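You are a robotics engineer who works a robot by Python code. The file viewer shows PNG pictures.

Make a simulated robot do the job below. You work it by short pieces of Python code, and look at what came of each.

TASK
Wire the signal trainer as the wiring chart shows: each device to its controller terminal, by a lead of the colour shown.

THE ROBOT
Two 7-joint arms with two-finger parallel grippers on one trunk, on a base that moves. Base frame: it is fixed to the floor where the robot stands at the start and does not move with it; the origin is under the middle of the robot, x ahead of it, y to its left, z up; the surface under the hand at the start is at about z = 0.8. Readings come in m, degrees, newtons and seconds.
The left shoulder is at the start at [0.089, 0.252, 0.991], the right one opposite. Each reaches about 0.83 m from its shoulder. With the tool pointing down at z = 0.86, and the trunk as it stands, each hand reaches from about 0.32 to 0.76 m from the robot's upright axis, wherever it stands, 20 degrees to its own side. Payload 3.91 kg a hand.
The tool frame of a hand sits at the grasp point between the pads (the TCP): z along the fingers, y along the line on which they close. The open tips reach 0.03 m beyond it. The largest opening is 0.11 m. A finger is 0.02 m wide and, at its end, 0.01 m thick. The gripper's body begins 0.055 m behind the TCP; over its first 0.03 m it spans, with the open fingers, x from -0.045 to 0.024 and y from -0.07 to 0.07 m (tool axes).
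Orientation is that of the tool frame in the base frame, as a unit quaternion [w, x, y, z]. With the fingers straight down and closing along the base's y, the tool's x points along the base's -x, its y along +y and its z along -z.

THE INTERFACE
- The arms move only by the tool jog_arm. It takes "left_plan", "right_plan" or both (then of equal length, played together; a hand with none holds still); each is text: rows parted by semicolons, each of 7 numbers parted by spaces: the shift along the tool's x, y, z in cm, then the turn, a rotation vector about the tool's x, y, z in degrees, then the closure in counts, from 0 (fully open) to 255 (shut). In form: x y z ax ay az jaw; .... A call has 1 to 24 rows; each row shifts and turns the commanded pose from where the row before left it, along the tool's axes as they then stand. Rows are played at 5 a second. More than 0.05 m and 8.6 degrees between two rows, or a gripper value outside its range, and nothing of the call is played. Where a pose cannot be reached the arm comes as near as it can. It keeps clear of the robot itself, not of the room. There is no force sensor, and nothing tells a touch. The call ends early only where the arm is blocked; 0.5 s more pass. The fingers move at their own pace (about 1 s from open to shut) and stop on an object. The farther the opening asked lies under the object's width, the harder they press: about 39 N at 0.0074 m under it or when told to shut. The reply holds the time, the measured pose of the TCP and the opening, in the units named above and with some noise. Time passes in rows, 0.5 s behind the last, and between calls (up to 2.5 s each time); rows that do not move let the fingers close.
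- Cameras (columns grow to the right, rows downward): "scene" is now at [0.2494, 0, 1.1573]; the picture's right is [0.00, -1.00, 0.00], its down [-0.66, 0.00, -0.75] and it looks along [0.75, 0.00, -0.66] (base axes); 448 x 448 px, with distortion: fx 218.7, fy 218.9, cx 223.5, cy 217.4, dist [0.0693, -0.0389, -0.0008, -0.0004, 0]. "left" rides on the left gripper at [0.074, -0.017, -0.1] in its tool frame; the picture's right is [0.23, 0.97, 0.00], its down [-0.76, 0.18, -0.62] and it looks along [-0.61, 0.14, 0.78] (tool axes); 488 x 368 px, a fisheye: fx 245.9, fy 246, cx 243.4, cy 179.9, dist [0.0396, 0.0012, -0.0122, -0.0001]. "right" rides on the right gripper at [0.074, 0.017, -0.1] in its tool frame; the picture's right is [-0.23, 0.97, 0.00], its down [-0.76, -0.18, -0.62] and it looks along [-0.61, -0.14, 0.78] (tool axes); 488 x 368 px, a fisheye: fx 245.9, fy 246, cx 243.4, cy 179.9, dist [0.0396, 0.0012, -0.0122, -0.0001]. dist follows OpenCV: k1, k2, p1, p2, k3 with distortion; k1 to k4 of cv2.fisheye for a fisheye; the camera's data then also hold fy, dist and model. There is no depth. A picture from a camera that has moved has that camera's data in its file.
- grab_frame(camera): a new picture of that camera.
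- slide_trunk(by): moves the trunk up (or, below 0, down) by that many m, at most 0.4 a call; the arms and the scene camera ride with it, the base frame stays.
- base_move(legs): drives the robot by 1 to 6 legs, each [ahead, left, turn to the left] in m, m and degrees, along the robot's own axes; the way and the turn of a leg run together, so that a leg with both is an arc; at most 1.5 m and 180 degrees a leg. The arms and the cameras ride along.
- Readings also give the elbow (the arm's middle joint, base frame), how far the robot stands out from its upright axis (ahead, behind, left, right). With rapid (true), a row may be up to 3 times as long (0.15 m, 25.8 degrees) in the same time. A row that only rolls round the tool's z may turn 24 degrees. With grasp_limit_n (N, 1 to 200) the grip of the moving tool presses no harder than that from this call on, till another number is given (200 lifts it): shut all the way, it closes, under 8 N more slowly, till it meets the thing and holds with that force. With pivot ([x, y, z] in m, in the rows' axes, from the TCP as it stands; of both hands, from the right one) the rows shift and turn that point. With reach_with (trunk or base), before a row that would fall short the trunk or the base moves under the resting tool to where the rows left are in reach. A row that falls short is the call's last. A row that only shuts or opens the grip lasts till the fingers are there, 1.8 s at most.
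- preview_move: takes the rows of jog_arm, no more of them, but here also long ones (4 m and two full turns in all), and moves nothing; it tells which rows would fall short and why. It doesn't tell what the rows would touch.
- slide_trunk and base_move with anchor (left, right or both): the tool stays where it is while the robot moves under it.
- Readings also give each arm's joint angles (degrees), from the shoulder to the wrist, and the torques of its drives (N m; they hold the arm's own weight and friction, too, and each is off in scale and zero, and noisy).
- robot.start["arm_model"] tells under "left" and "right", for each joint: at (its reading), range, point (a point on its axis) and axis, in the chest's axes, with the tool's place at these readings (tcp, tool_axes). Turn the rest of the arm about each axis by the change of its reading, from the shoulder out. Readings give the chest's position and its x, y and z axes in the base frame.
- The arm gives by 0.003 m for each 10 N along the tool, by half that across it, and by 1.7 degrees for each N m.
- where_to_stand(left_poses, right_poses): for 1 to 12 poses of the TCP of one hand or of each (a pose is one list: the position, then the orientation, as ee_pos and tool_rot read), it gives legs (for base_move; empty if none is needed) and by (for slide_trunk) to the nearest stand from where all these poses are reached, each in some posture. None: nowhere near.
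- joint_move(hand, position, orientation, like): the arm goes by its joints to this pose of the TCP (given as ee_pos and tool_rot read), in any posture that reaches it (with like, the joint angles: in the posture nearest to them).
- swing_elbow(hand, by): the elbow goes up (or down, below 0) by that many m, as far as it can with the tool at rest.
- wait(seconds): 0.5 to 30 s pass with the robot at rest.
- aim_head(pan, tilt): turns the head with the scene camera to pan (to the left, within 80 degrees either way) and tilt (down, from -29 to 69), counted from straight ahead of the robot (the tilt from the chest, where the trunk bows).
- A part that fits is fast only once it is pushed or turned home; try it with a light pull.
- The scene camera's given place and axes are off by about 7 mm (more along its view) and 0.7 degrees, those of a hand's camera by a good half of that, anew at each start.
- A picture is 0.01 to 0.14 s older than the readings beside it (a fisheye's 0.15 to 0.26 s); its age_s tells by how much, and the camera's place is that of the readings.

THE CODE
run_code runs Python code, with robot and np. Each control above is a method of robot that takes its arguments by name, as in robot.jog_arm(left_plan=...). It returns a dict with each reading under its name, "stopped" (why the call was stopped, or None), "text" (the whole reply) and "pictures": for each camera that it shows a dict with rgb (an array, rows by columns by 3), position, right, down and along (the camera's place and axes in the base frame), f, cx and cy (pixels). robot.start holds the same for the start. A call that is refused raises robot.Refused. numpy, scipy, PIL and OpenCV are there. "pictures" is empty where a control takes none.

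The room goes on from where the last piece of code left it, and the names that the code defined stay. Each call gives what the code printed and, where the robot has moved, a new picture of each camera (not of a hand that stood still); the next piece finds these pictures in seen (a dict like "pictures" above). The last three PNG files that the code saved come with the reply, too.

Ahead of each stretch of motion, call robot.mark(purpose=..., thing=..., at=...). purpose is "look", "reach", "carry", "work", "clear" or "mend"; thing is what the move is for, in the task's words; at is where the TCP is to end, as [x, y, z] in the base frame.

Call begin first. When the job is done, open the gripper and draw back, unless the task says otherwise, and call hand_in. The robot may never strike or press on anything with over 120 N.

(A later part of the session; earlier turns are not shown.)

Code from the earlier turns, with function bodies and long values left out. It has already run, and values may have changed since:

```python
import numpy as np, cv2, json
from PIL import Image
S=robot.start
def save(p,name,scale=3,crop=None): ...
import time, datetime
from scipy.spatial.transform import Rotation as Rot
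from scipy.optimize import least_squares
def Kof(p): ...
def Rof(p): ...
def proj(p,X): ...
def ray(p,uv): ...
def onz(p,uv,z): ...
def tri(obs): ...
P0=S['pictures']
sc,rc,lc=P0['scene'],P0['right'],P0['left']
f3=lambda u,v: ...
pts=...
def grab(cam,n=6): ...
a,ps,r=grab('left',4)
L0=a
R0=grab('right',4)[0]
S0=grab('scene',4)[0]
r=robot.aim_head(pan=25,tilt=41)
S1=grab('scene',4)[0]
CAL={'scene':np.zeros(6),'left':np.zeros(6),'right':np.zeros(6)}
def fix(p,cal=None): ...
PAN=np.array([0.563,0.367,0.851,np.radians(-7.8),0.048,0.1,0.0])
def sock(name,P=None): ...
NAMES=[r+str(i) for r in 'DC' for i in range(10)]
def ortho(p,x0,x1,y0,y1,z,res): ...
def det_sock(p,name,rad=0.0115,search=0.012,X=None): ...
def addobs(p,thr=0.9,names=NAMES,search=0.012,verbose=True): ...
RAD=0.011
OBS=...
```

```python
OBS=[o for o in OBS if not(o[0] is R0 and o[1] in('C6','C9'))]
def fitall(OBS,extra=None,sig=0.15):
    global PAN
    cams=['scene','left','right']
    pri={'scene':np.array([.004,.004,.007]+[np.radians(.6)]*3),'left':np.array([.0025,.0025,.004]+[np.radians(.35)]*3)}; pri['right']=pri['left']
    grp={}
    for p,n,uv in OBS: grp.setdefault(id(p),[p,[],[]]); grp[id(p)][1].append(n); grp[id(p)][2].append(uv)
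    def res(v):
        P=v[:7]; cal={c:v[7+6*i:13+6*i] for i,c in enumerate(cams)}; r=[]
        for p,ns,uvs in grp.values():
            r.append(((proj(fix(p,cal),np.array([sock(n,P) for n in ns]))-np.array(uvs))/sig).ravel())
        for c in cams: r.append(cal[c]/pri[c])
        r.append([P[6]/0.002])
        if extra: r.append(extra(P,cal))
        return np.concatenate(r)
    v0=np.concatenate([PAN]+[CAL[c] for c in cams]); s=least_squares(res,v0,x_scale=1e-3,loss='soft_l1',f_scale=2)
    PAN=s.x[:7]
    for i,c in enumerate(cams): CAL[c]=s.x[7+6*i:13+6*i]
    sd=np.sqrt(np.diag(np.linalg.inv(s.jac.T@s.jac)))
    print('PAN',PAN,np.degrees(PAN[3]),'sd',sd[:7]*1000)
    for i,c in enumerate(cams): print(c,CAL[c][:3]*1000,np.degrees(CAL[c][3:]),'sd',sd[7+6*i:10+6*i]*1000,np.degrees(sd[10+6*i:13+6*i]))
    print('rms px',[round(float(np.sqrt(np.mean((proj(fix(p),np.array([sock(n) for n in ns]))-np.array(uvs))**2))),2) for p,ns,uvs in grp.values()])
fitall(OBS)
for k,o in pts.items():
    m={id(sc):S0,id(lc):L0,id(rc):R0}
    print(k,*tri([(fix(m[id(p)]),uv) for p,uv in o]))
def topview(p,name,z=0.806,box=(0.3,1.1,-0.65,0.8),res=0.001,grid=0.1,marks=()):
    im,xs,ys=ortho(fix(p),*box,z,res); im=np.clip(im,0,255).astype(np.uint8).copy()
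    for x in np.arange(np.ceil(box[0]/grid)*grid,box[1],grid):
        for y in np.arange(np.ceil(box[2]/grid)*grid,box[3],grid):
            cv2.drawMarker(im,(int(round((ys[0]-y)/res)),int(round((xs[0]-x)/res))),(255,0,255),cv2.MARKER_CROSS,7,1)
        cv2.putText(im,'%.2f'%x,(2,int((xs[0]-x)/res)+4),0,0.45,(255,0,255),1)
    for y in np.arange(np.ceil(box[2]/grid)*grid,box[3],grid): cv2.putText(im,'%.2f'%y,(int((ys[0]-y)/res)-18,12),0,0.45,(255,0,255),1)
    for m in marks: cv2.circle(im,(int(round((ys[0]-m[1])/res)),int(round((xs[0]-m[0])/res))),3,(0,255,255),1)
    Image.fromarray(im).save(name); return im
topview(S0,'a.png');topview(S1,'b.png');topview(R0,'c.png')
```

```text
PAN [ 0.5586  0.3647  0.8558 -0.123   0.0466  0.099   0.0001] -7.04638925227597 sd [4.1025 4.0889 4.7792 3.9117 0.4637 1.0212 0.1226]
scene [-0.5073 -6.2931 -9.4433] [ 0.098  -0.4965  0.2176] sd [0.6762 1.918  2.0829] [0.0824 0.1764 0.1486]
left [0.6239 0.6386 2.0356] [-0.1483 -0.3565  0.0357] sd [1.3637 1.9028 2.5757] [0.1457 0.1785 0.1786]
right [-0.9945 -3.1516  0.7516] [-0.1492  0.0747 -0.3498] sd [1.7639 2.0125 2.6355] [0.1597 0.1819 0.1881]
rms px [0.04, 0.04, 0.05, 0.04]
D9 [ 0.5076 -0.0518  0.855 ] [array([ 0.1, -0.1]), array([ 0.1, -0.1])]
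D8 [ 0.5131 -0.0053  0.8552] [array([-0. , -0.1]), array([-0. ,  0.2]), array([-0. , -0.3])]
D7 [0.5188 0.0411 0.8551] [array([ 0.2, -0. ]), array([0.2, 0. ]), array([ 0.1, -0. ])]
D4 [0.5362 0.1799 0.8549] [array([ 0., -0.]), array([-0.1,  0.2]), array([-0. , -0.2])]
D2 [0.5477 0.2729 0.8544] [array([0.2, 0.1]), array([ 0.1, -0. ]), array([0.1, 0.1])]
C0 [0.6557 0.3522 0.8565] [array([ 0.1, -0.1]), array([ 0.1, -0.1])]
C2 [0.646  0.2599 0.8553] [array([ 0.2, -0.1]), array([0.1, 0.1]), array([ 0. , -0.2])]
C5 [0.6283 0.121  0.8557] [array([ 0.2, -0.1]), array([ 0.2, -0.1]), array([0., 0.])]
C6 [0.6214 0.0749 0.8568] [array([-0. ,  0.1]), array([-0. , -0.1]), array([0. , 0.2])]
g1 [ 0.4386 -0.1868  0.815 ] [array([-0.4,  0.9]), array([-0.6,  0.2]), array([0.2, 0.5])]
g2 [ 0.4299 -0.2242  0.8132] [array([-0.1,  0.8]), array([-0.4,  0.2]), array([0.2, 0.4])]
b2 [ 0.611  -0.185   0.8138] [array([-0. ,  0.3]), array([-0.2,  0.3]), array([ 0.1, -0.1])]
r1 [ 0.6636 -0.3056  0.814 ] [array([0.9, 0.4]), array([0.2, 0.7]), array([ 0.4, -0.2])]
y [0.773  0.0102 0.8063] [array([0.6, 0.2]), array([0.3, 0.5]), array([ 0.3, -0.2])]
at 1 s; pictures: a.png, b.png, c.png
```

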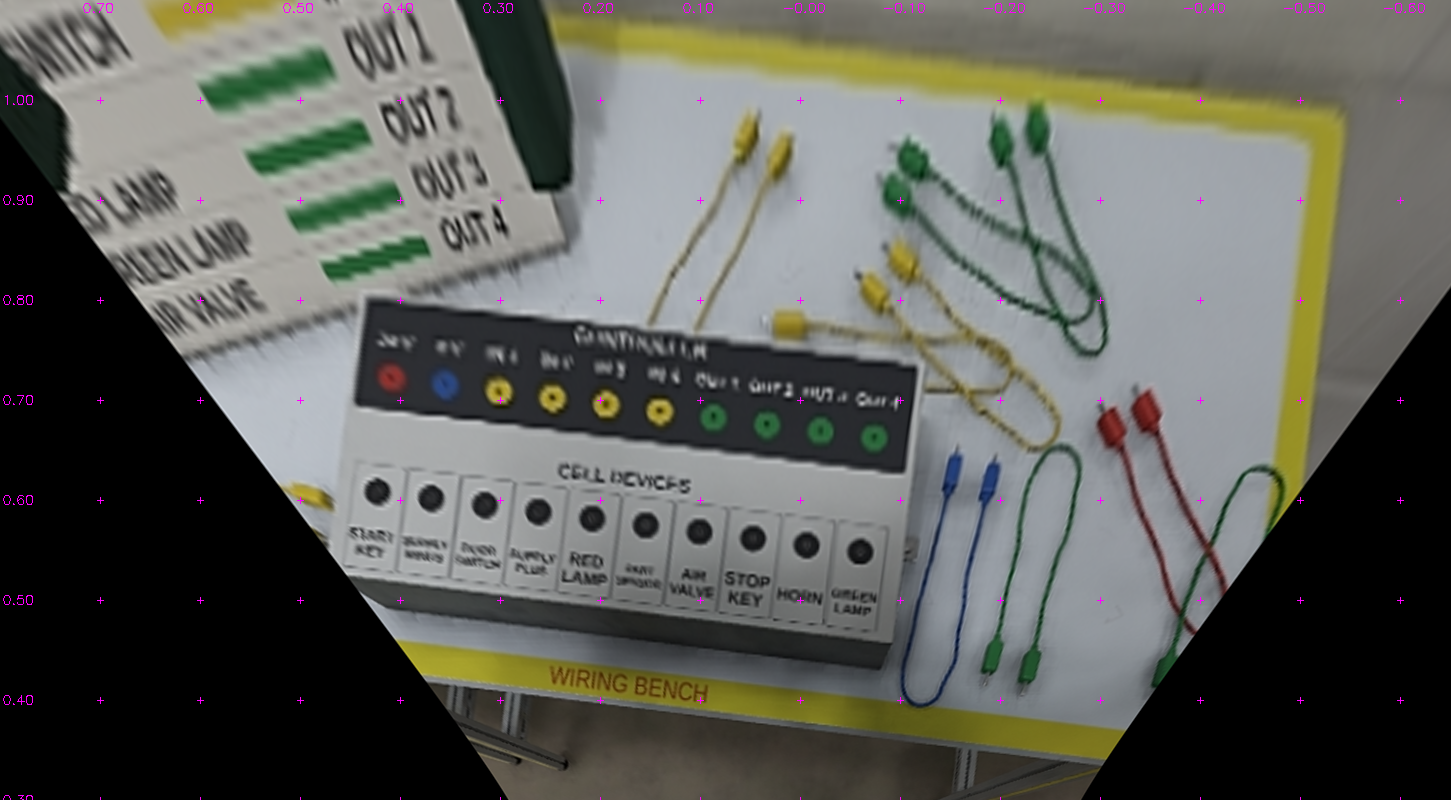

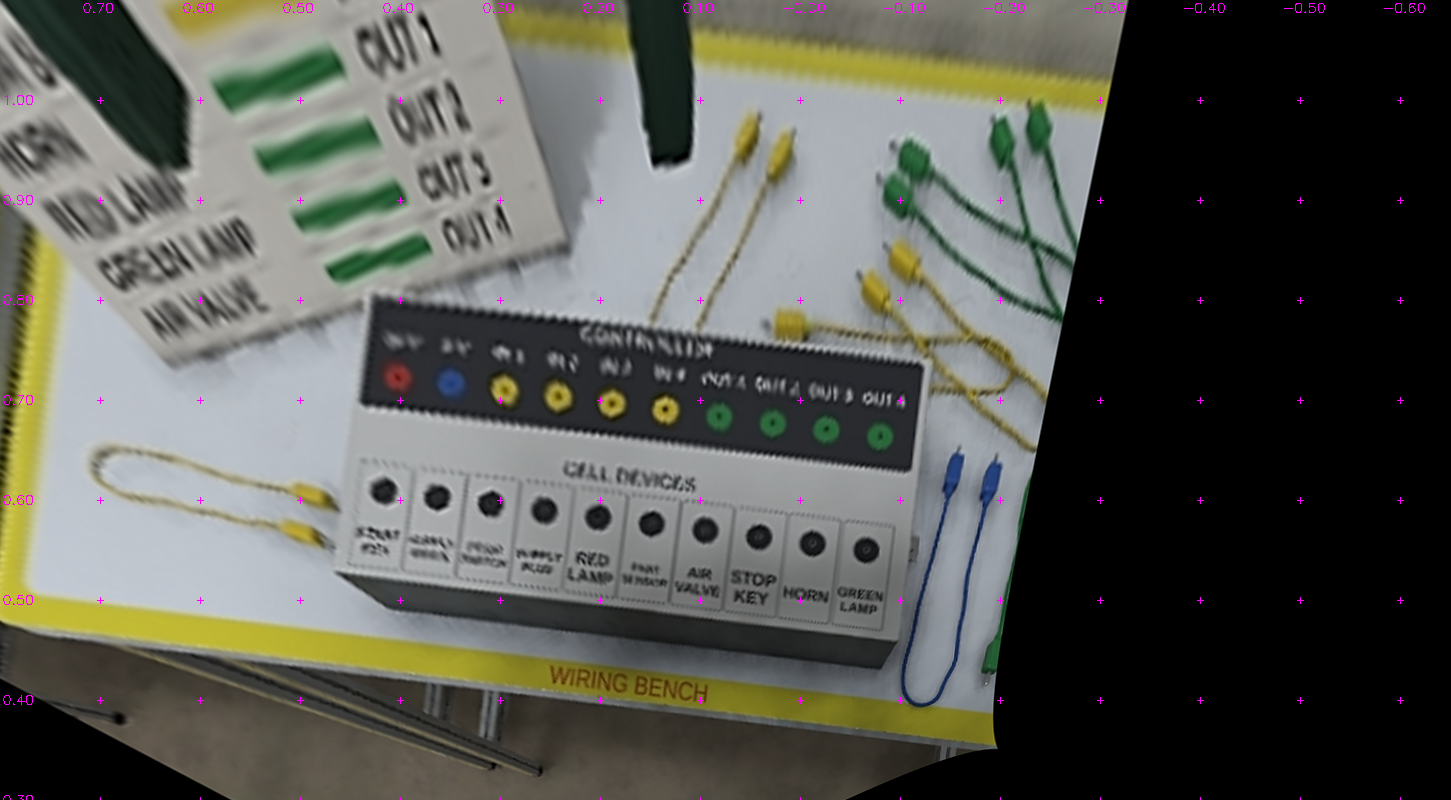

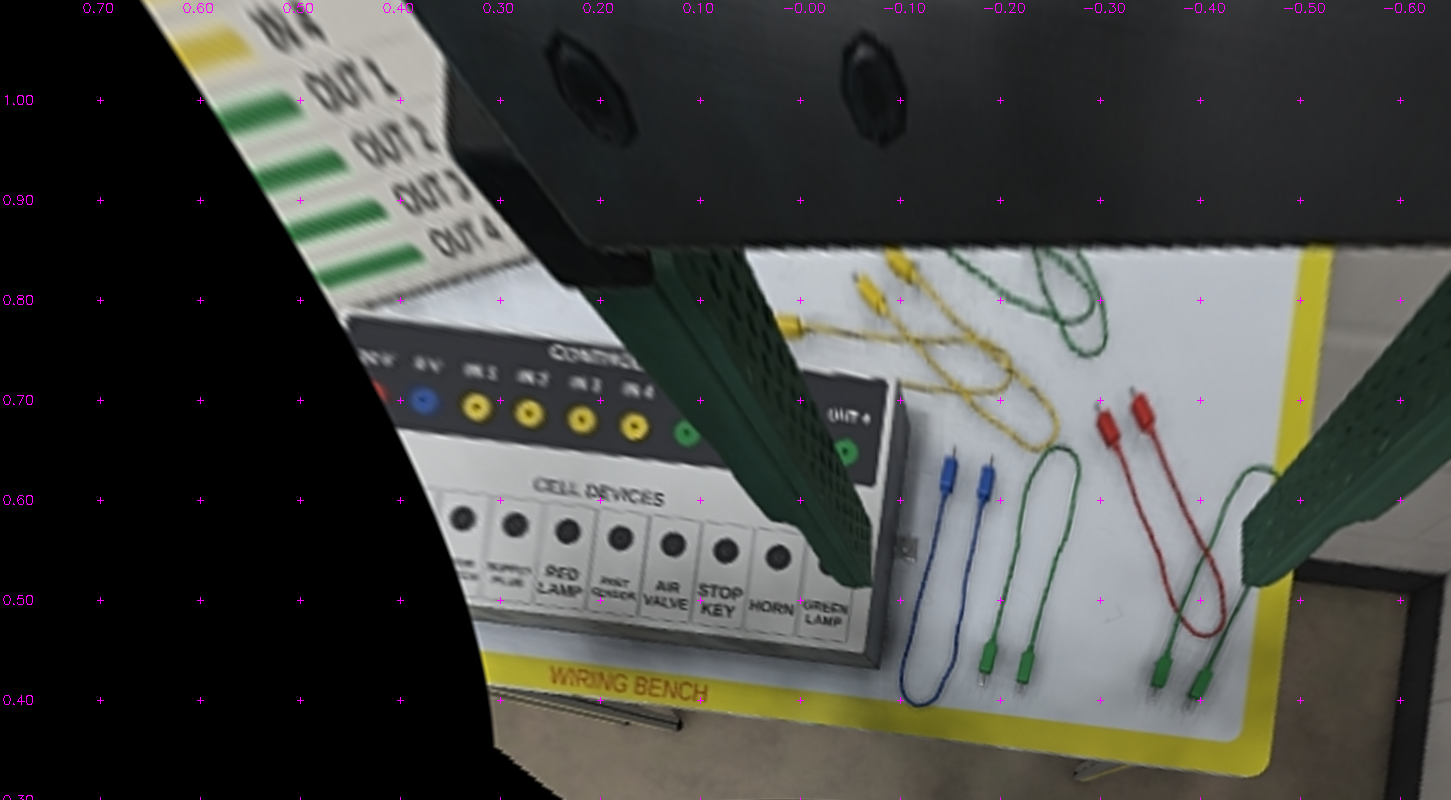

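```python
AM=S['arm_model']
def q2R(q): return Rot.from_quat([q[1],q[2],q[3],q[0]]).as_matrix()
def R2q(R):
    x,y,z,w=Rot.from_matrix(R).as_quat(); return [w,x,y,z]
def rodr(ax,t):
    K=np.array([[0,-ax[2],ax[1]],[ax[2],0,-ax[0]],[-ax[1],ax[0],0]]); return np.eye(3)+np.sin(t)*K+(1-np.cos(t))*K@K
MOD={h:dict(at=np.array(m['at']),rg=np.array(m['range']),pt=np.array(m['point']),ax=np.array(m['axis'])/np.linalg.norm(m['axis'],axis=1)[:,None],tcp=np.array(m['tcp']),R=Rot.from_matrix(np.array(m['tool_axes']).T).as_matrix()) for h,m in AM.items()}
def chest_of(r): return np.array(r['chest position']),np.array(r['chest axes']).T
CH0=chest_of(S)
def fk(h,q,ch):
    m=MOD[h]; R=ch[1].copy(); t=ch[0].copy(); P=[];A=[]
    for i in range(7):
        P.append(R@m['pt'][i]+t); A.append(R@m['ax'][i])
        Ri=rodr(m['ax'][i],np.radians(q[i]-m['at'][i])); t=t+R@(m['pt'][i]-Ri@m['pt'][i]); R=R@Ri
    return R@m['tcp']+t,R@m['R'],np.array(P),np.array(A)
def ik(h,p,R,ch,q0,it=80,null=0.0):
    m=MOD[h]; q=np.array(q0,float); mid=m['rg'].mean(1); half=(m['rg'][:,1]-m['rg'][:,0])/2
    for k in range(it):
        pp,RR,P,A=fk(h,q,ch); e=np.r_[p-pp,0.2*Rot.from_matrix(R@RR.T).as_rotvec()]
        if np.linalg.norm(e)<2e-4 and (null==0 or k>it*0.6): break
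        J=np.vstack([np.cross(A,pp-P).T,0.2*A.T]); Ji=J.T@np.linalg.inv(J@J.T+1e-4*np.eye(6)); dq=Ji@e
        if null and k<it*0.6: dq+=(np.eye(7)-Ji@J)@(-null*((q-mid)/half)**5)
        dq=np.degrees(dq); dq*=min(1,20/ (np.abs(dq).max()+1e-9)); q=np.clip(q+dq,m['rg'][:,0],m['rg'][:,1])
    return q,np.linalg.norm(e),P
ZU=np.array([0,0,1.])
def Rpick(phi,th):
    phi,th=np.radians([phi,th]); a=np.array([np.cos(phi),np.sin(phi),0]); z=np.cos(th)*a-np.sin(th)*ZU; x=np.sin(th)*a+np.cos(th)*ZU; return np.stack([x,np.cross(z,x),z],1)
def Rins(psi,th):
    psi,th=np.radians([psi,th]); h=np.array([np.cos(psi),np.sin(psi),0]); z=np.sin(th)*h-np.cos(th)*ZU; x=-np.cos(th)*h-np.sin(th)*ZU; return np.stack([x,np.cross(z,x),z],1)
def tcp_at(g,R,d=0.028): return np.array(g)-R[:,2]*d
def row(p0,R0,p1,R1,jaw):
    return ' '.join('%.4f'%v for v in np.r_[R0.T@(p1-p0)*100,np.degrees(Rot.from_matrix(R0.T@R1).as_rotvec())])+' %d'%round(jaw)
LEADS={'Y1':(0.57,0.50,-105),'Y2':(0.945,0.02,-22),'Y3':(0.775,0.01,88),'Y4':(0.81,-0.075,38),'G1':(0.44,-0.187,170),'G2':(0.425,-0.36,160),'G3':(0.905,-0.095,48),'G4':(0.955,-0.2,12),'B':(0.62,-0.15,-8),'R':(0.664,-0.306,20)}
for k,(x,y,ph) in LEADS.items():
    R=Rpick(ph,45); p=tcp_at([x,y,0.812],R); pose=[list(p)+R2q(R)]
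    for h in('left','right'):
        try:
            w=robot.where_to_stand(**{h+'_poses':pose}); print(k,h,w.get('legs'),w.get('by'),w['text'][:0])
        except Exception as e: print(k,h,e)
print(w)
print('feet',onz(fix(S0),[f3(1005,1265),f3(160,1125),f3(65,1112)],0.01), onz(fix(S1),[f3(380,940),f3(322,898)],0.01))
print('base corner',onz(fix(S1),[f3(170,1090),f3(50,1000),f3(450,1340)],0.25))
```

```text
Y1 left [[0.075, 0.15, 0.0]] 0.0 
Y1 right [[0.225, 0.525, 0.0]] 0.0 
Y2 left [[0.225, -0.075, 0.0]] 0.0 
Y2 right [[0.225, 0.225, 0.0]] 0.0 
Y3 left [[0.15, -0.15, 0.0], [0.0, 0.0, -15.0]] 0.0 
Y3 right [[0.15, 0.075, 0.0]] -0.1 
Y4 left [[0.225, -0.075, 0.0]] 0.0 
Y4 right [[0.075, 0.0, 0.0]] -0.1 
G1 left [[0.075, -0.075, 0.0], [0.0, 0.0, -15.0]] 0.0 
G1 right [] 0.0 
G2 left [[0.075, -0.3, 0.0], [0.0, 0.0, -15.0]] 0.0 
G2 right [] 0.0 
G3 left [[0.15, -0.15, 0.0], [0.0, 0.0, -30.0]] 0.0 
G3 right [[0.225, 0.0, 0.0]] 0.0 
G4 left [[0.225, -0.075, 0.0], [0.0, 0.0, -30.0]] 0.0 
G4 right [[0.225, 0.0, 0.0]] 0.0 
B left [[0.0, -0.075, 0.0]] 0.0 
B right [] 0.0 
R left [[0.075, -0.3, 0.0]] 0.0 
R right [] 0.0 
{'stopped': None, 'text': 'legs: []\nby: 0.0', 'legs': [], 'by': 0.0, 'pictures': {}}
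feet [[ 0.3809 -0.4151  0.01  ]
 [ 0.5301  0.7559  0.01  ]
 [ 0.5433  0.9083  0.01  ]] [[0.5243 0.7559 0.01  ]
 [0.5404 0.9124 0.01  ]]
base corner [[0.2223 0.7014 0.25  ]
 [0.2228 0.942  0.25  ]
 [0.1962 0.2609 0.25  ]]
at 1 s; pictures: scene
```

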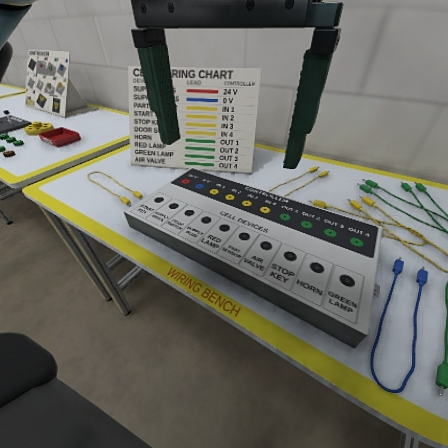

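```python
rng=np.random.default_rng(0)
def ch_at(st,ch=CH0):
    Rz=Rot.from_euler('z',st[2],degrees=True).as_matrix(); return (Rz@ch[0]+np.array([st[0],st[1],0]),Rz@ch[1])
def best_ik(h,p,R,ch,n=5):
    m=MOD[h]; best=None
    for i in range(n):
        q0=m['at'].copy() if i==0 else m['at']+rng.normal(0,35,7)
        if i%2: q0[6]=-q0[6]
        q,e,P=ik(h,p,R,ch,np.clip(q0,m['rg'][:,0],m['rg'][:,1]),60,0.3)
        mg=np.min(np.minimum(q-m['rg'][:,0],m['rg'][:,1]-q))
        sc_=(e<1e-3,mg if e<1e-3 else -e)
        if best is None or sc_>best[0]: best=(sc_,q,P)
    return best
t=time.time()
for st in[(0,0,0),(0.16,0.0,0)]:
    ch=ch_at(st); print('stand',st)
    for k,(x,y,ph) in LEADS.items():
        R=Rpick(ph,45); p=tcp_at([x,y,0.812],R)
        for h in('left','right'):
            b=best_ik(h,p,R,ch,4)
            if b[0][0] or b[0][1]>-0.05: print(' ',k,h,b[0][0],round(b[0][1],3),np.round(b[1]),np.round(b[2][3],2))
print(time.time()-t)
Rc=q2R(S['right_tool_rot']); pc=np.array(S['right_ee_pos'])
R=Rins(0,45); p=tcp_at(sock('C7')+[-0.16,0,0.02],R)
print(robot.preview_move(right_plan=row(pc,Rc,p,R,200))['text'])
```

```text
stand (0, 0, 0)
  Y1 left False -0.028 [ 118.   47.  -64.   22.  105. -115.   59.] [0.37 0.44 0.99]
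  Y3 right False -0.045 [120.   2. -73.  24. -65.  73. -72.] [ 0.42 -0.18  0.98]
  Y4 right True 39.126 [121.  16. -83.  50. -94.  46.  -6.] [ 0.42 -0.32  0.96]
  G1 right True 9.646 [ 129.   37.  -99.   87.  -48.  105. -117.] [ 0.37 -0.43  1.  ]
  G2 right True 3.213 [139. -20. 113.  87.  47. 107. 138.] [ 0.41 -0.16  1.05]
  B left True 14.772 [123.  -8. -90.  77.  42. -81. -98.] [0.41 0.18 0.97]
  B right True 27.771 [ 128.   36.  -97.  114. -136.   83.   92.] [ 0.38 -0.42  1.  ]
  R right True 40.468 [ 112.   63.  -76.  104. -114.   51.   26.] [ 0.26 -0.53  0.96]
stand (0.16, 0.0, 0)
  Y1 left True 11.386 [ 106.   85.  -72.   78.  131. -104.   72.] [0.31 0.58 0.98]
  Y2 left True 30.021 [ 124.   12.  -91.   62.   63.  -49. -142.] [0.58 0.29 0.98]
  Y2 right False -0.026 [ 123.  -23.  -83.   12.   40.  -68. -112.] [ 0.54 -0.09  0.98]
  Y3 right True 48.492 [116.  25. -78.  79. -72.  60. -42.] [ 0.56 -0.37  0.94]
  Y4 left True 1.841 [125. -21. -95.  48.  49. -99. -75.] [0.55 0.1  0.99]
  Y4 right True 41.37 [ 117.   38.  -82.  103. -119.   54.   33.] [ 0.53 -0.43  0.95]
  G1 left False -0.009 [ 119.  -23.  -87.   62.  126. -102.   82.] [0.54 0.1  0.96]
  G1 right True 18.127 [121.  53. -89. 126. -50.  94. -96.] [ 0.47 -0.5   0.97]
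  G2 right True 5.206 [ 112.   84.  -80.  123.  -54.  110. -115.] [ 0.31 -0.58  0.98]
  G3 right True 52.281 [117.  29. -78.  72. -94.  50.  -9.] [ 0.55 -0.39  0.95]
  G4 right True 46.052 [ 122.   32.  -88.   71. -118.   50.   36.] [ 0.55 -0.4   0.97]
  B left True 11.545 [133. -11. -99. 104.  51. -94. -70.] [0.57 0.16 1.02]
  B right False -0.006 [ 134.   36. -104.  144. -134.  100.  117.] [ 0.53 -0.42  1.03]
  R right True 7.005 [ 100.   85.  -68.  137. -123.   52.   42.] [ 0.3  -0.58  0.98]
5.435154914855957
right hand would fall short: row 1 (row 1: the arm would meet the robot's body; short by 0.255 m and 33.0 degrees; another posture of the arm reaches the last pose; with reach_with the robot looks for a place from which the rows are in reach)
at 1 s; pictures: scene
```

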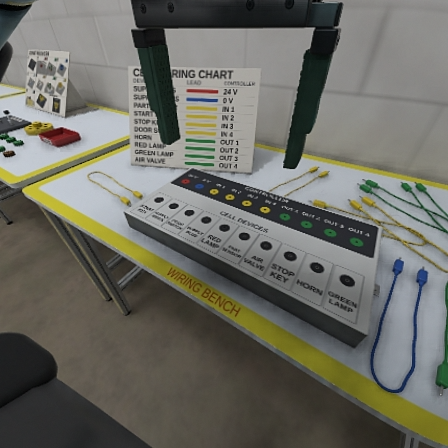

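```python
def rel(p,R,st,cur=(-0.0023,0.0001,0.1)):
    A=Rot.from_euler('z',st[2],degrees=True).as_matrix(); B=Rot.from_euler('z',cur[2],degrees=True).as_matrix()
    return B@A.T@(np.array(p)-[st[0],st[1],0])+[cur[0],cur[1],0],B@A.T@R
def ok_here(h,p,R,st):
    p,R=rel(p,R,st); w=robot.where_to_stand(**{h+'_poses':[list(p)+R2q(R)]})
    if w is None or w.get('legs') is None: return 'N'
    return '+' if (not w['legs'] and abs(w['by'])<1e-6) else ('t' if not w['legs'] else '.')
t=time.time()
for st in[(0,0,0),(0.16,0,0)]:
    print(st)
    for n in('C0','C3','C6','C9','D0','D3','D6','D9'):
        s=n
        for h,ps in(('left',(-90,-60,-30,0)),('right',(0,30,60,90))):
            s+='  '+h+' '+''.join(ok_here(h,tcp_at(sock(n)+[0,0,0.02],Rins(a-7,45)),Rins(a-7,45),st) for a in ps)
        print(s)
print(time.time()-t)
```

```text
(0, 0, 0)
C0  left ..++  right ....
C3  left .+++  right ....
C6  left .+++  right +++.
C9  left .+++  right ++++
D0  left .+++  right ....
D3  left ++++  right ..+.
D6  left ++++  right ++++
D9  left ++++  right ++++
(0.16, 0, 0)
C0  left ++++  right ....
C3  left +++t  right .t++
C6  left ++++  right ++++
C9  left ++++  right +t++
D0  left +++.  right ....
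D3  left ++tt  right ..++
D6  left +.tt  right .tt+
D9  left ++tt  right tttt
18.436845779418945
at 1 s; pictures: scene
```

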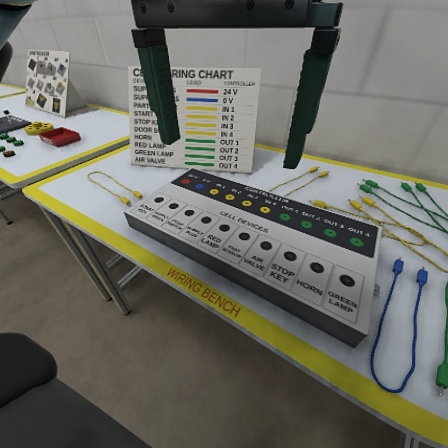

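```python
def PK(k,th=45):
    x,y,ph=LEADS[k]; R=Rpick(ph,th); return list(tcp_at([x,y,0.811],R))+R2q(R)
def IN(n,a,th=45):
    R=Rins(a,th); return list(tcp_at(sock(n)+[0,0,0.02],R))+R2q(R)
def wts(**k):
    w=robot.where_to_stand(**k); return w['text'].replace('\n','  ')
print(wts(left_poses=[PK('Y2'),PK('Y1'),IN('C2',-40),IN('C3',-40),IN('C0',-40)],right_poses=[PK('Y3'),PK('Y4'),PK('G3'),PK('G4'),IN('C4',45),IN('C5',45),IN('C6',45),IN('C9',45)]))
print(wts(right_poses=[PK('Y2'),PK('Y3'),PK('Y4'),PK('G3'),PK('G4'),IN('C3',45),IN('C4',45),IN('C5',45),IN('C6',45),IN('C9',45)]))
print(wts(right_poses=[PK('Y3'),PK('Y4'),PK('G3'),PK('G4'),IN('C4',45),IN('C9',45),IN('D5',45),IN('D9',45),IN('D2',55)]))
print(wts(right_poses=[PK('G1'),PK('G2'),PK('R'),PK('B'),IN('C8',30),IN('C9',30),IN('D6',30),IN('D9',30)]))
for n in('D3','D6','D9'):
    p=IN(n,30); p[0]-=0.16; print(n,wts(right_poses=[p]))
save(L0,'a.png',6,(80,80,400,270)); save(S1,'b.png',7,(120,0,350,180)); save(R0,'c.png',6,(70,100,450,280))
```

```text
legs: [[0.15, 0.0, 0.0]]  by: -0.1
legs: [[0.075, 0.075, 0.0], [0.0, 0.0, 30.0]]  by: -0.1
legs: [[0.075, -0.075, 0.0], [0.0, 0.0, 60.0]]  by: -0.2
legs: []  by: 0.0
D3 legs: []  by: 0.2
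D6 legs: []  by: 0.1
D9 legs: []  by: 0.2
at 1 s; pictures: scene, a.png, b.png
```

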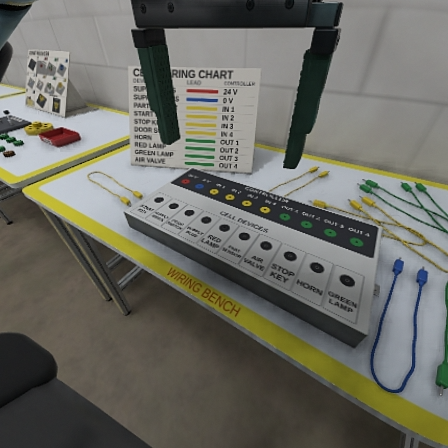

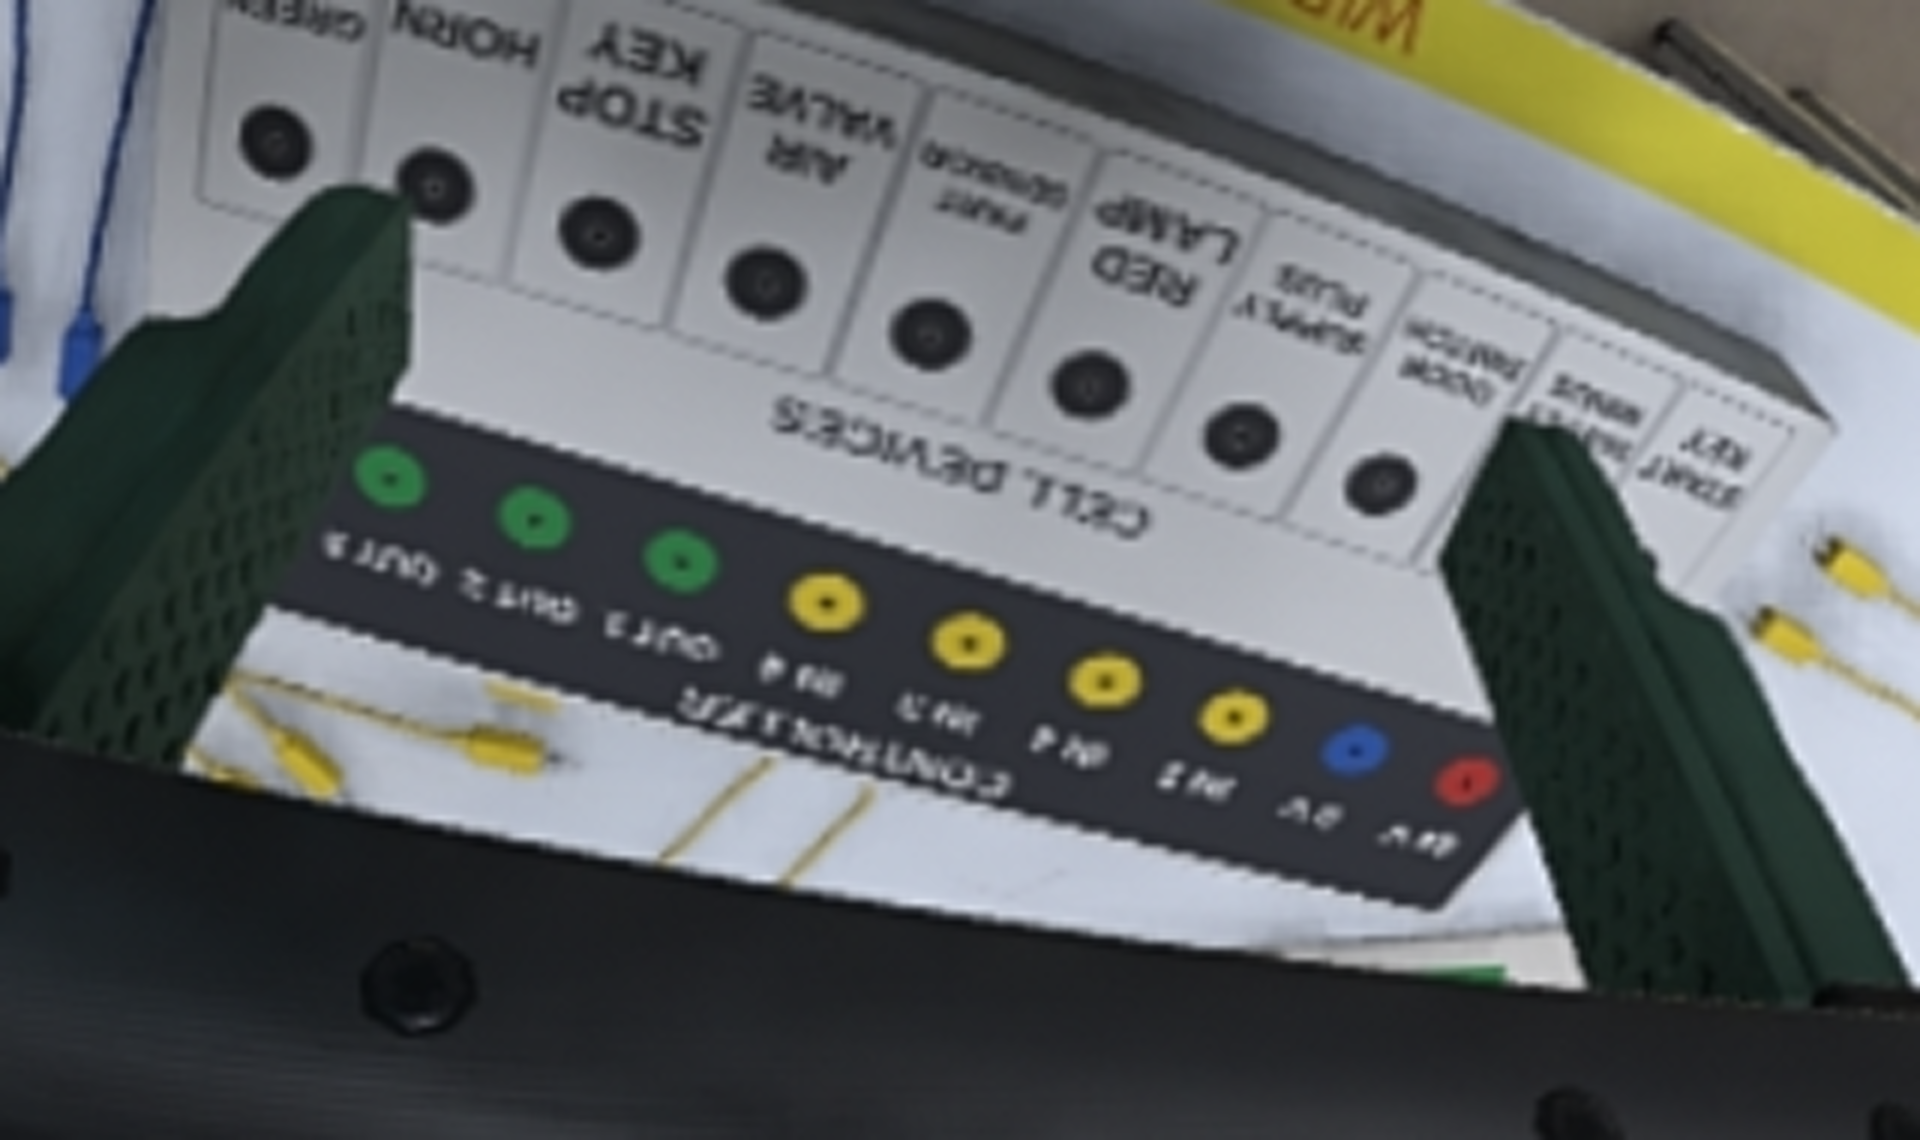

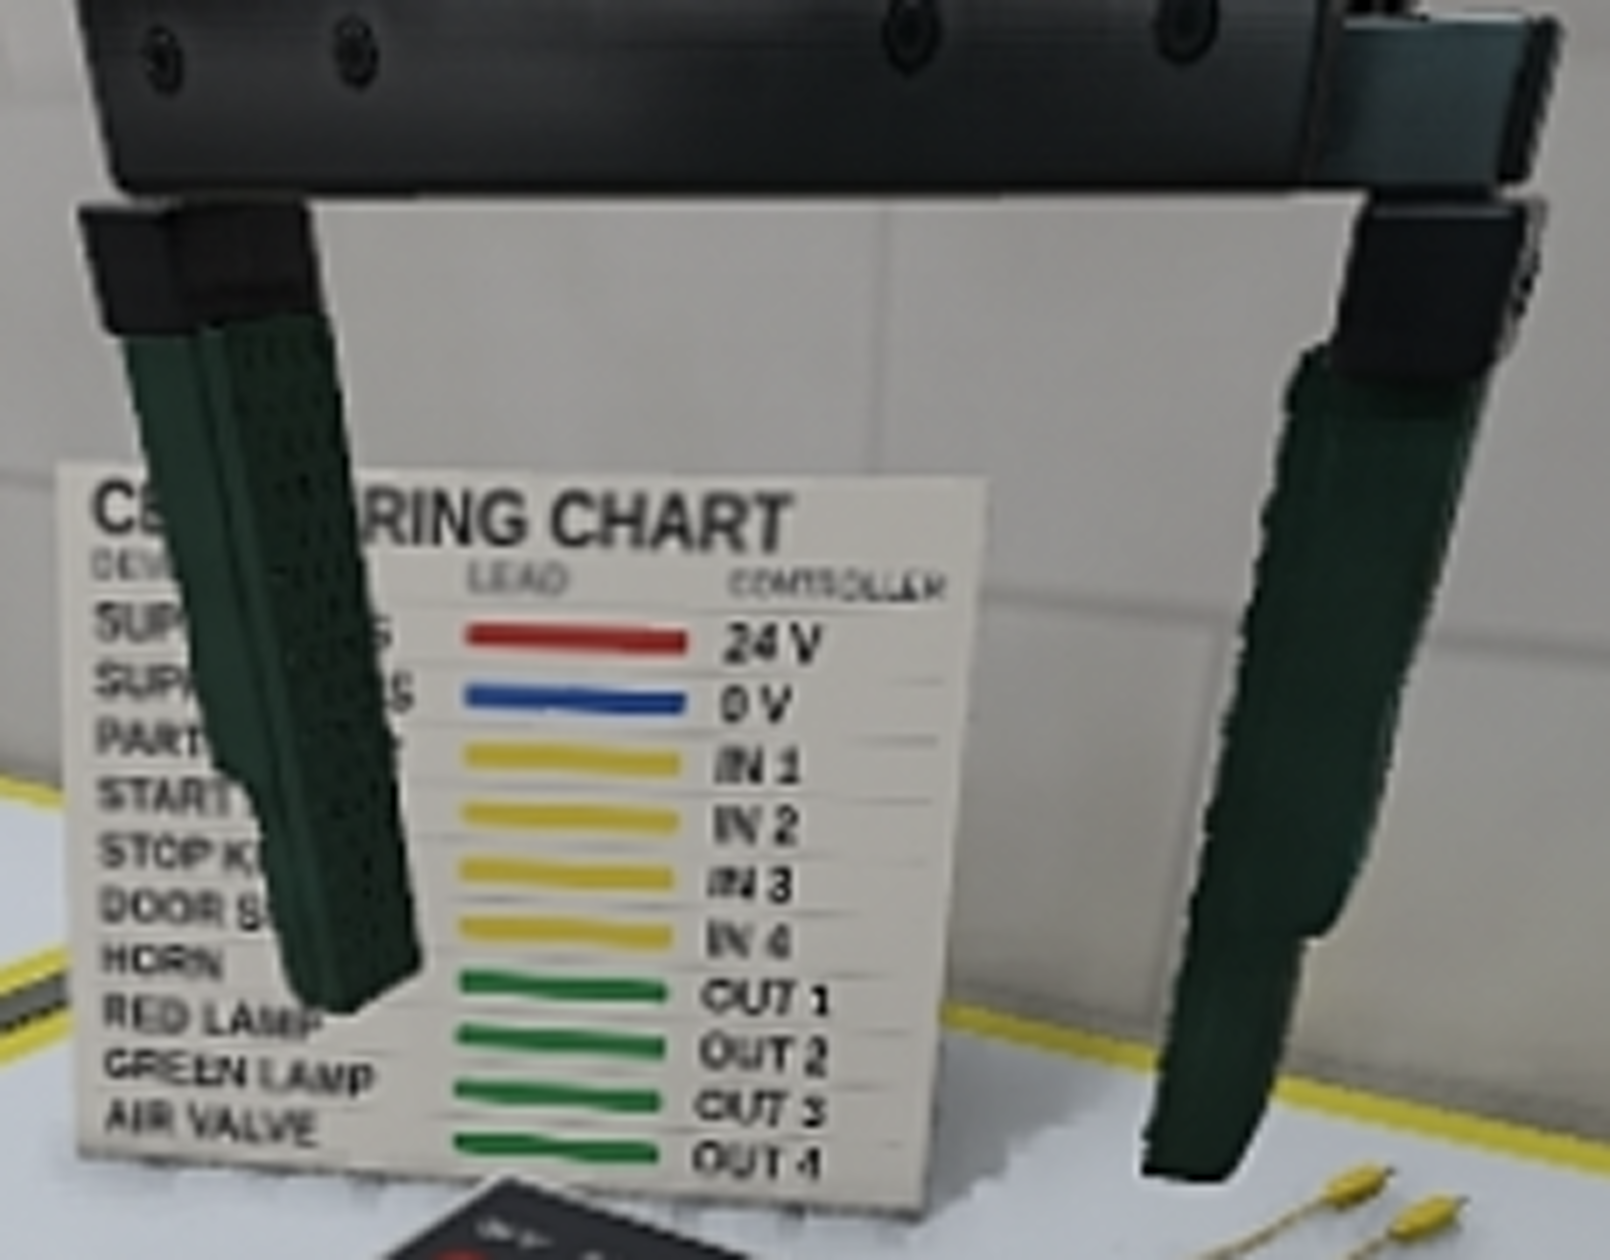

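```python
def tool_of(r,h): return np.array(r[h+'_ee_pos']),q2R(r[h+'_tool_rot'])
for h,p in(('left',L0),('right',R0)):
    pt,Rt=tool_of(S,h)
    print(h,'cam in tool',Rt.T@(p['position']-pt)); print(Rt.T@Rof(p))
    C=np.array([[sx*0.01,sy*0.055,0.03] for sy in(-1,1) for sx in(1,-1)])@Rt.T+pt
    o=np.array([80,80]) if h=='left' else np.array([70,100])
    print((proj(p,C)-o+.5)*6-.5); print((proj(fix(p),C)-o+.5)*6-.5)
for st in[(0.08,0.08,25),(0.05,0.08,35),(0.11,0.11,15)]:
    ch=ch_at(st); print(st,'shoulder',ch[0]+ch[1]@[0.02,-0.252,0])
    s=''
    for k,(x,y,ph) in LEADS.items():
        if k=='Y1': continue
        R=Rpick(ph,45); p=tcp_at([x,y,0.811],R); b=best_ik('right',p,R,ch,4)
        s+=' %s %s %.0f |'%(k,ok_here('right',p,R,st),b[0][1] if b[0][0] else -1)
    print(s)
    print('  '.join(n+' '+''.join(ok_here('right',tcp_at(sock(n)+[0,0,0.02],Rins(a,45)),Rins(a,45),st) for a in(0,25,50,75)) for n in('C0','C3','C6','C9','D0','D3','D6','D9')))
save(R0,'c.png',6,(70,100,450,280))
```

```text
left cam in tool [ 0.0756 -0.0162 -0.1034]
[[ 0.228  -0.7615 -0.6068]
 [ 0.9737  0.1787  0.1415]
 [ 0.0007 -0.6231  0.7822]]
[[ 456.5937  200.8808]
 [ 449.3758  369.9982]
 [1483.9241  414.1895]
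 [1414.4347  557.1188]]
[[ 452.8675  186.778 ]
 [ 446.5045  358.2502]
 [1493.7463  401.6486]
 [1423.5485  546.9442]]
right cam in tool [ 0.0733  0.0184 -0.1009]
[[-0.2279 -0.7607 -0.6078]
 [ 0.9737 -0.1772 -0.1433]
 [ 0.0013 -0.6244  0.7811]]
[[ 511.905   289.9668]
 [ 583.9626  435.0697]
 [1557.7166   71.2836]
 [1565.9783  244.7292]]
[[ 516.4072  311.2685]
 [ 588.3181  456.1043]
 [1572.0983  100.5618]
 [1577.6098  273.3785]]
(0.08, 0.08, 25) shoulder [ 0.2673 -0.11    0.9919]
 Y2 . 34 | Y3 + 53 | Y4 + 36 | G1 + 17 | G2 + 14 | G3 . 60 | G4 . 57 | B . -1 | R + 19 |
C0 ++++  C3 ++++  C6 +t++  C9 ..t+  D0 .+++  D3 ++++  D6 .tt.  D9 ttt.
(0.05, 0.08, 35) shoulder [ 0.2674 -0.0746  0.9919]
 Y2 . 32 | Y3 + 54 | Y4 + 38 | G1 + 20 | G2 + 9 | G3 . 64 | G4 . 63 | B . -1 | R + 9 |
C0 ++++  C3 ++++  C6 t.++  C9 t.++  D0 ++++  D3 ++t+  D6 .tt.  D9 .ttt
(0.11, 0.11, 15) shoulder [ 0.2614 -0.1096  0.9919]
 Y2 . 36 | Y3 + 52 | Y4 + 38 | G1 + 8 | G2 + 13 | G3 . 58 | G4 . 54 | B . -1 | R + 21 |
C0 ++++  C3 ++++  C6 +t++  C9 ..++  D0 t+++  D3 ++++  D6 .t..  D9 ttt.
at 1 s; pictures: scene
```

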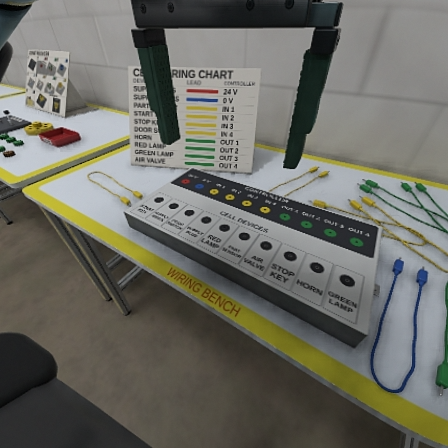

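View /workdir/runs/start0/c.png

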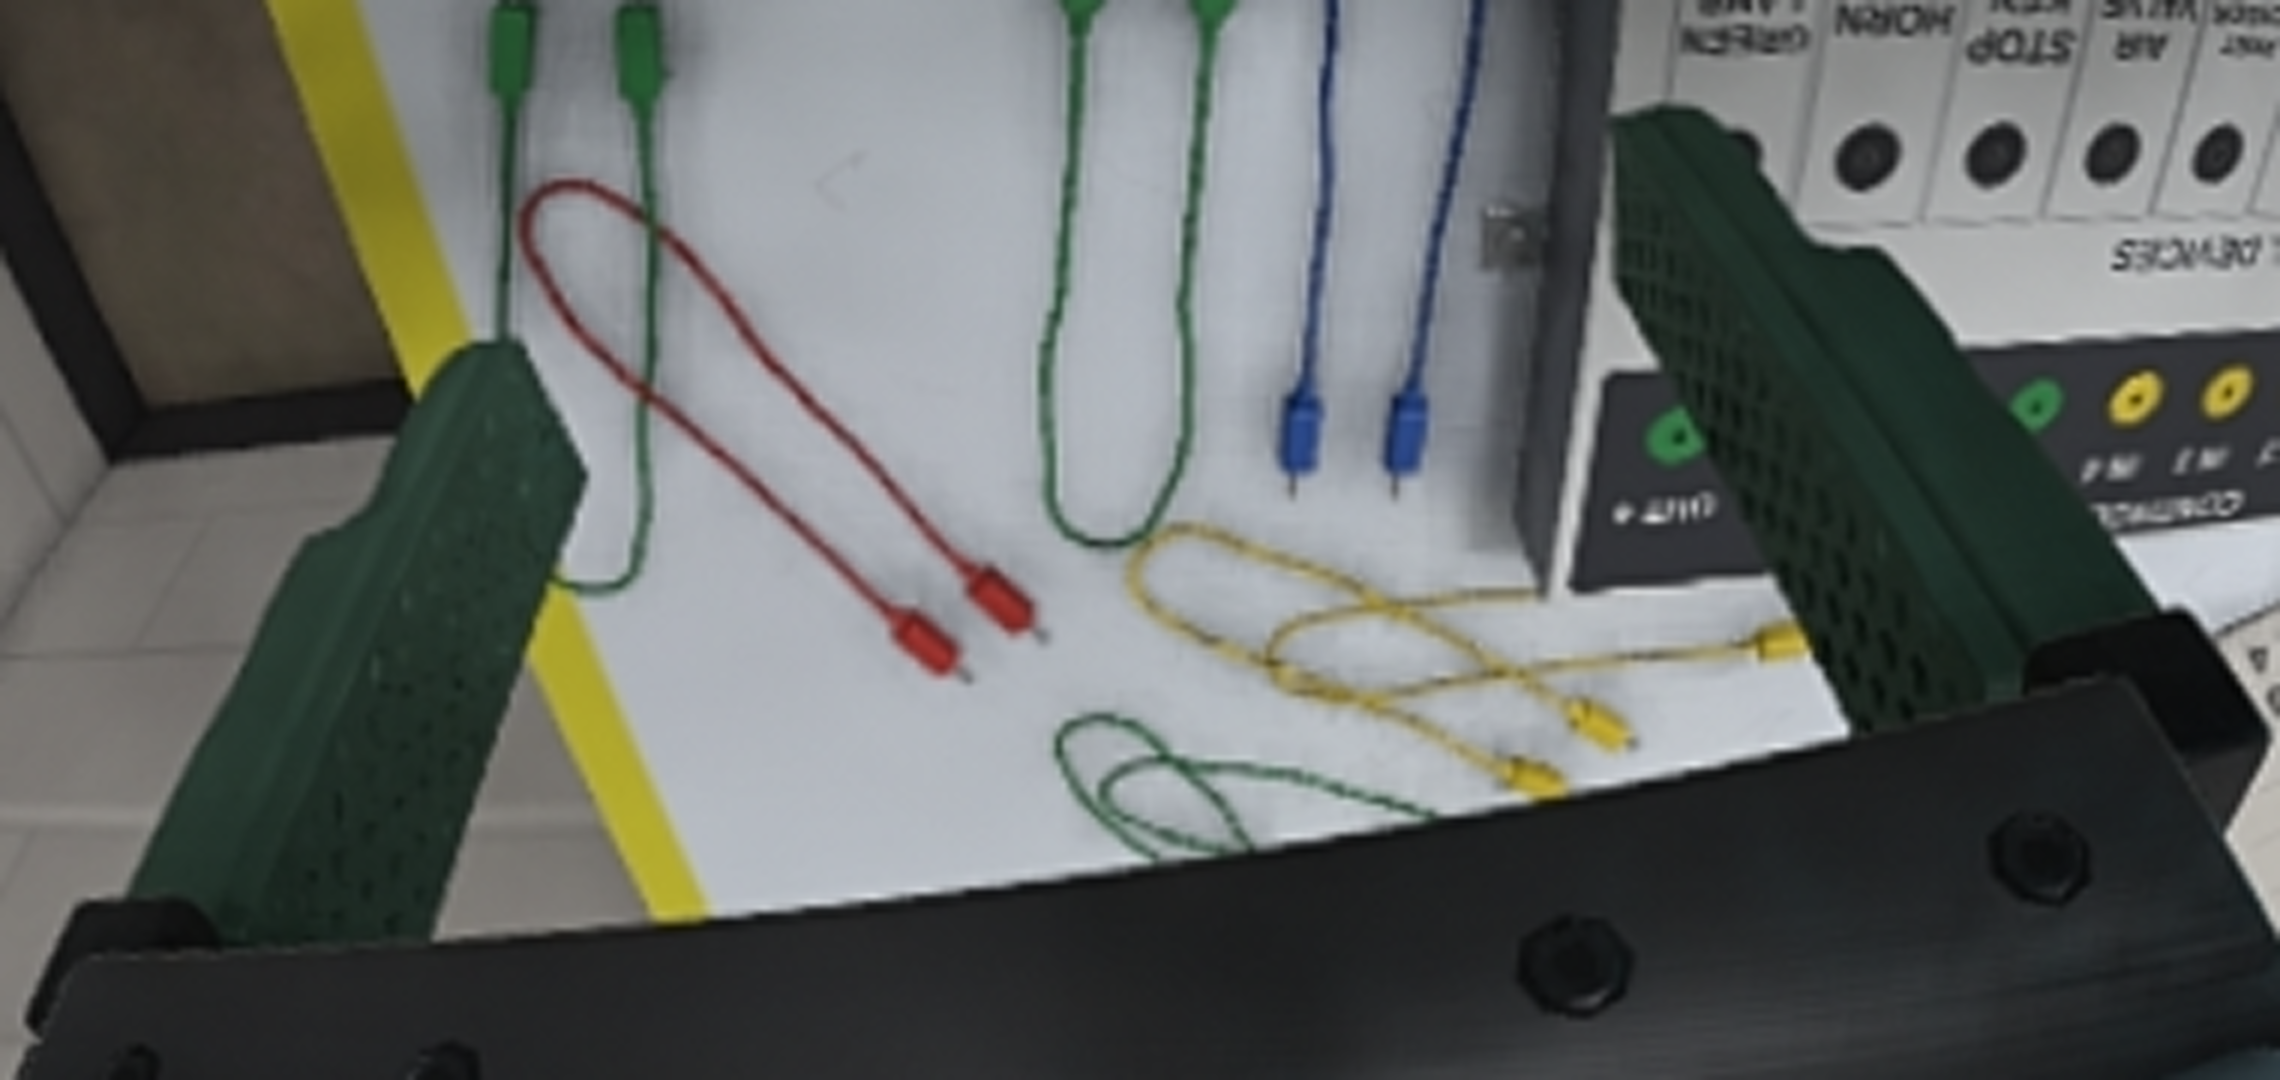

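```python
STATE={}; CMD={}; JAW={'left':0,'right':0}; LOG=[]
def upd(r,sync=()):
    for k,v in r.items():
        if k not in('pictures','text'): STATE[k]=v
    for h in sync: CMD[h]=tool_of(r,h)
upd(S,('left','right'))
def drive_to(x,y,hd,anchor=None):
    x0,y0,h0=STATE['robot x, y, heading']; a=np.radians(h0); d=np.array([[np.cos(a),np.sin(a)],[-np.sin(a),np.cos(a)]])@[x-x0,y-y0]; th=np.radians(hd-h0)
    if abs(th)>1e-3: d=np.linalg.solve(np.array([[np.sin(th),-(1-np.cos(th))],[1-np.cos(th),np.sin(th)]])/th,d)
    kw={'anchor':anchor} if anchor else {}
    r=robot.base_move(legs=[[float(d[0]),float(d[1]),float(np.degrees(th))]],**kw); upd(r,('left','right')); print('base',r['robot x, y, heading'],r['stopped']); return r
robot.mark(purpose='reach',thing='yellow lead behind the trainer',at=[0.49,0.05,1.12])
r=drive_to(0.06,0.09,25)
r=robot.aim_head(pan=-38,tilt=46); upd(r,('left','right'))
print(r['text'])
S2=grab('scene',3)[0]; L1=grab('left',3)[0]; R1=grab('right',3)[0]
for p in(S2,L1,R1): addobs(p,0.9)
```

```text
base [0.0617, 0.0865, 24.5] None
t: 6.0
left_ee_pos: [0.3904, 0.3684, 1.1075]
left_tool_rot: [0.0, -0.213, 0.977, 0.0]
left_opening: 0.1101
left_joint angles: [156.2, 28.4, -72.3, 97.8, 123.7, -115.2, 81.6]
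left_joint torques: [13.51, 1.35, 5.04, -2.69, -0.02, -0.22, -0.03]
left_elbow: [0.2187, 0.5803, 1.1508]
right_ee_pos: [0.4926, 0.0386, 1.1211]
right_tool_rot: [0.001, -0.212, 0.977, 0.0]
right_opening: 0.1101
right_joint angles: [168.2, 46.7, -81.4, 107.7, -47.0, 115.2, -106.7]
right_joint torques: [10.78, -3.95, 5.21, -3.66, 0.08, -0.07, 0.0]
right_elbow: [0.504, -0.2332, 1.1645]
trunk travel left (down, up): [-0.25, 0.264]
robot x, y, heading: [0.0619, 0.0867, 24.5]
stands out: [0.462, 0.321, 0.457, 0.543]
chest position: [0.1301, 0.1176, 1.0032]
chest axes: [[0.7345, 0.3339, -0.5908], [-0.4138, 0.9104, 0.0], [0.5378, 0.2444, 0.8068]]
head pan, tilt: [-38.0, 45.9]
scene D0 0.987 [0.9 1.2] | scene D1 0.985 [0.9 1.3] | scene D2 0.988 [0.8 1.1] | scene D3 0.985 [0.7 1.2] | scene D4 0.985 [0.7 1.1] | scene D5 0.986 [0.7 1.2] | scene D6 0.986 [0.6 1.1] | scene D7 0.985 [0.7 1.2] | scene D8 0.982 [0.7 1.4] | scene D9 0.99 [0.6 1.4] | scene C0 0.951 [1.1 1.2] | scene C1 0.951 [0.9 1.2] | scene C2 0.963 [0.7 1. ] | scene C3 0.963 [0.8 1.2] | scene C4 0.964 [0.9 1.1] | scene C5 0.96 [0.8 1.1] | scene C6 0.961 [0.7 1.3] | scene C7 0.959 [0.7 1.4] | scene C8 0.956 [0.6 1.5] | scene C9 0.955 [0.7 1.5] | 
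left D0 0.984 [2.2 1.3] | left D1 0.987 [2.1 1.5] | left D3 0.986 [2.  1.9] | left D4 0.986 [2. 2.] | left D5 0.988 [2.  2.2] | left D6 0.987 [1.9 2.4] | left D7 0.985 [1.9 2.7] | left D8 0.98 [1.9 3.2] | left C0 0.957 [1.8 1.1] | left C3 0.967 [1.7 1.7] | left C4 0.965 [1.6 1.9] | left C5 0.965 [1.6 2.2] | left C6 0.963 [1.6 2.5] | left C7 0.961 [1.6 2.8] | 
right D0 0.979 [ 1.6 -0.6] | right D4 0.986 [ 2.  -0.7] | right D5 0.991 [ 2.1 -0.7] | right D6 0.989 [ 2.2 -0.8] | right D7 0.99 [ 2.3 -0.8] | right D8 0.987 [ 2.3 -0.7] | right D9 0.993 [ 2.5 -0.9] | right C2 0.96 [ 1.9 -0.9] | right C3 0.964 [ 2.2 -0.7] | right C4 0.968 [ 2.1 -0.8] | right C5 0.968 [ 2.4 -0.8] | right C6 0.97 [ 2.4 -0.8] | right C7 0.973 [ 2.6 -0.9] | right C8 0.973 [ 2.7 -0.9] | right C9 0.974 [ 2.7 -1. ] |
at 6 s; pictures: scene, right, left
```

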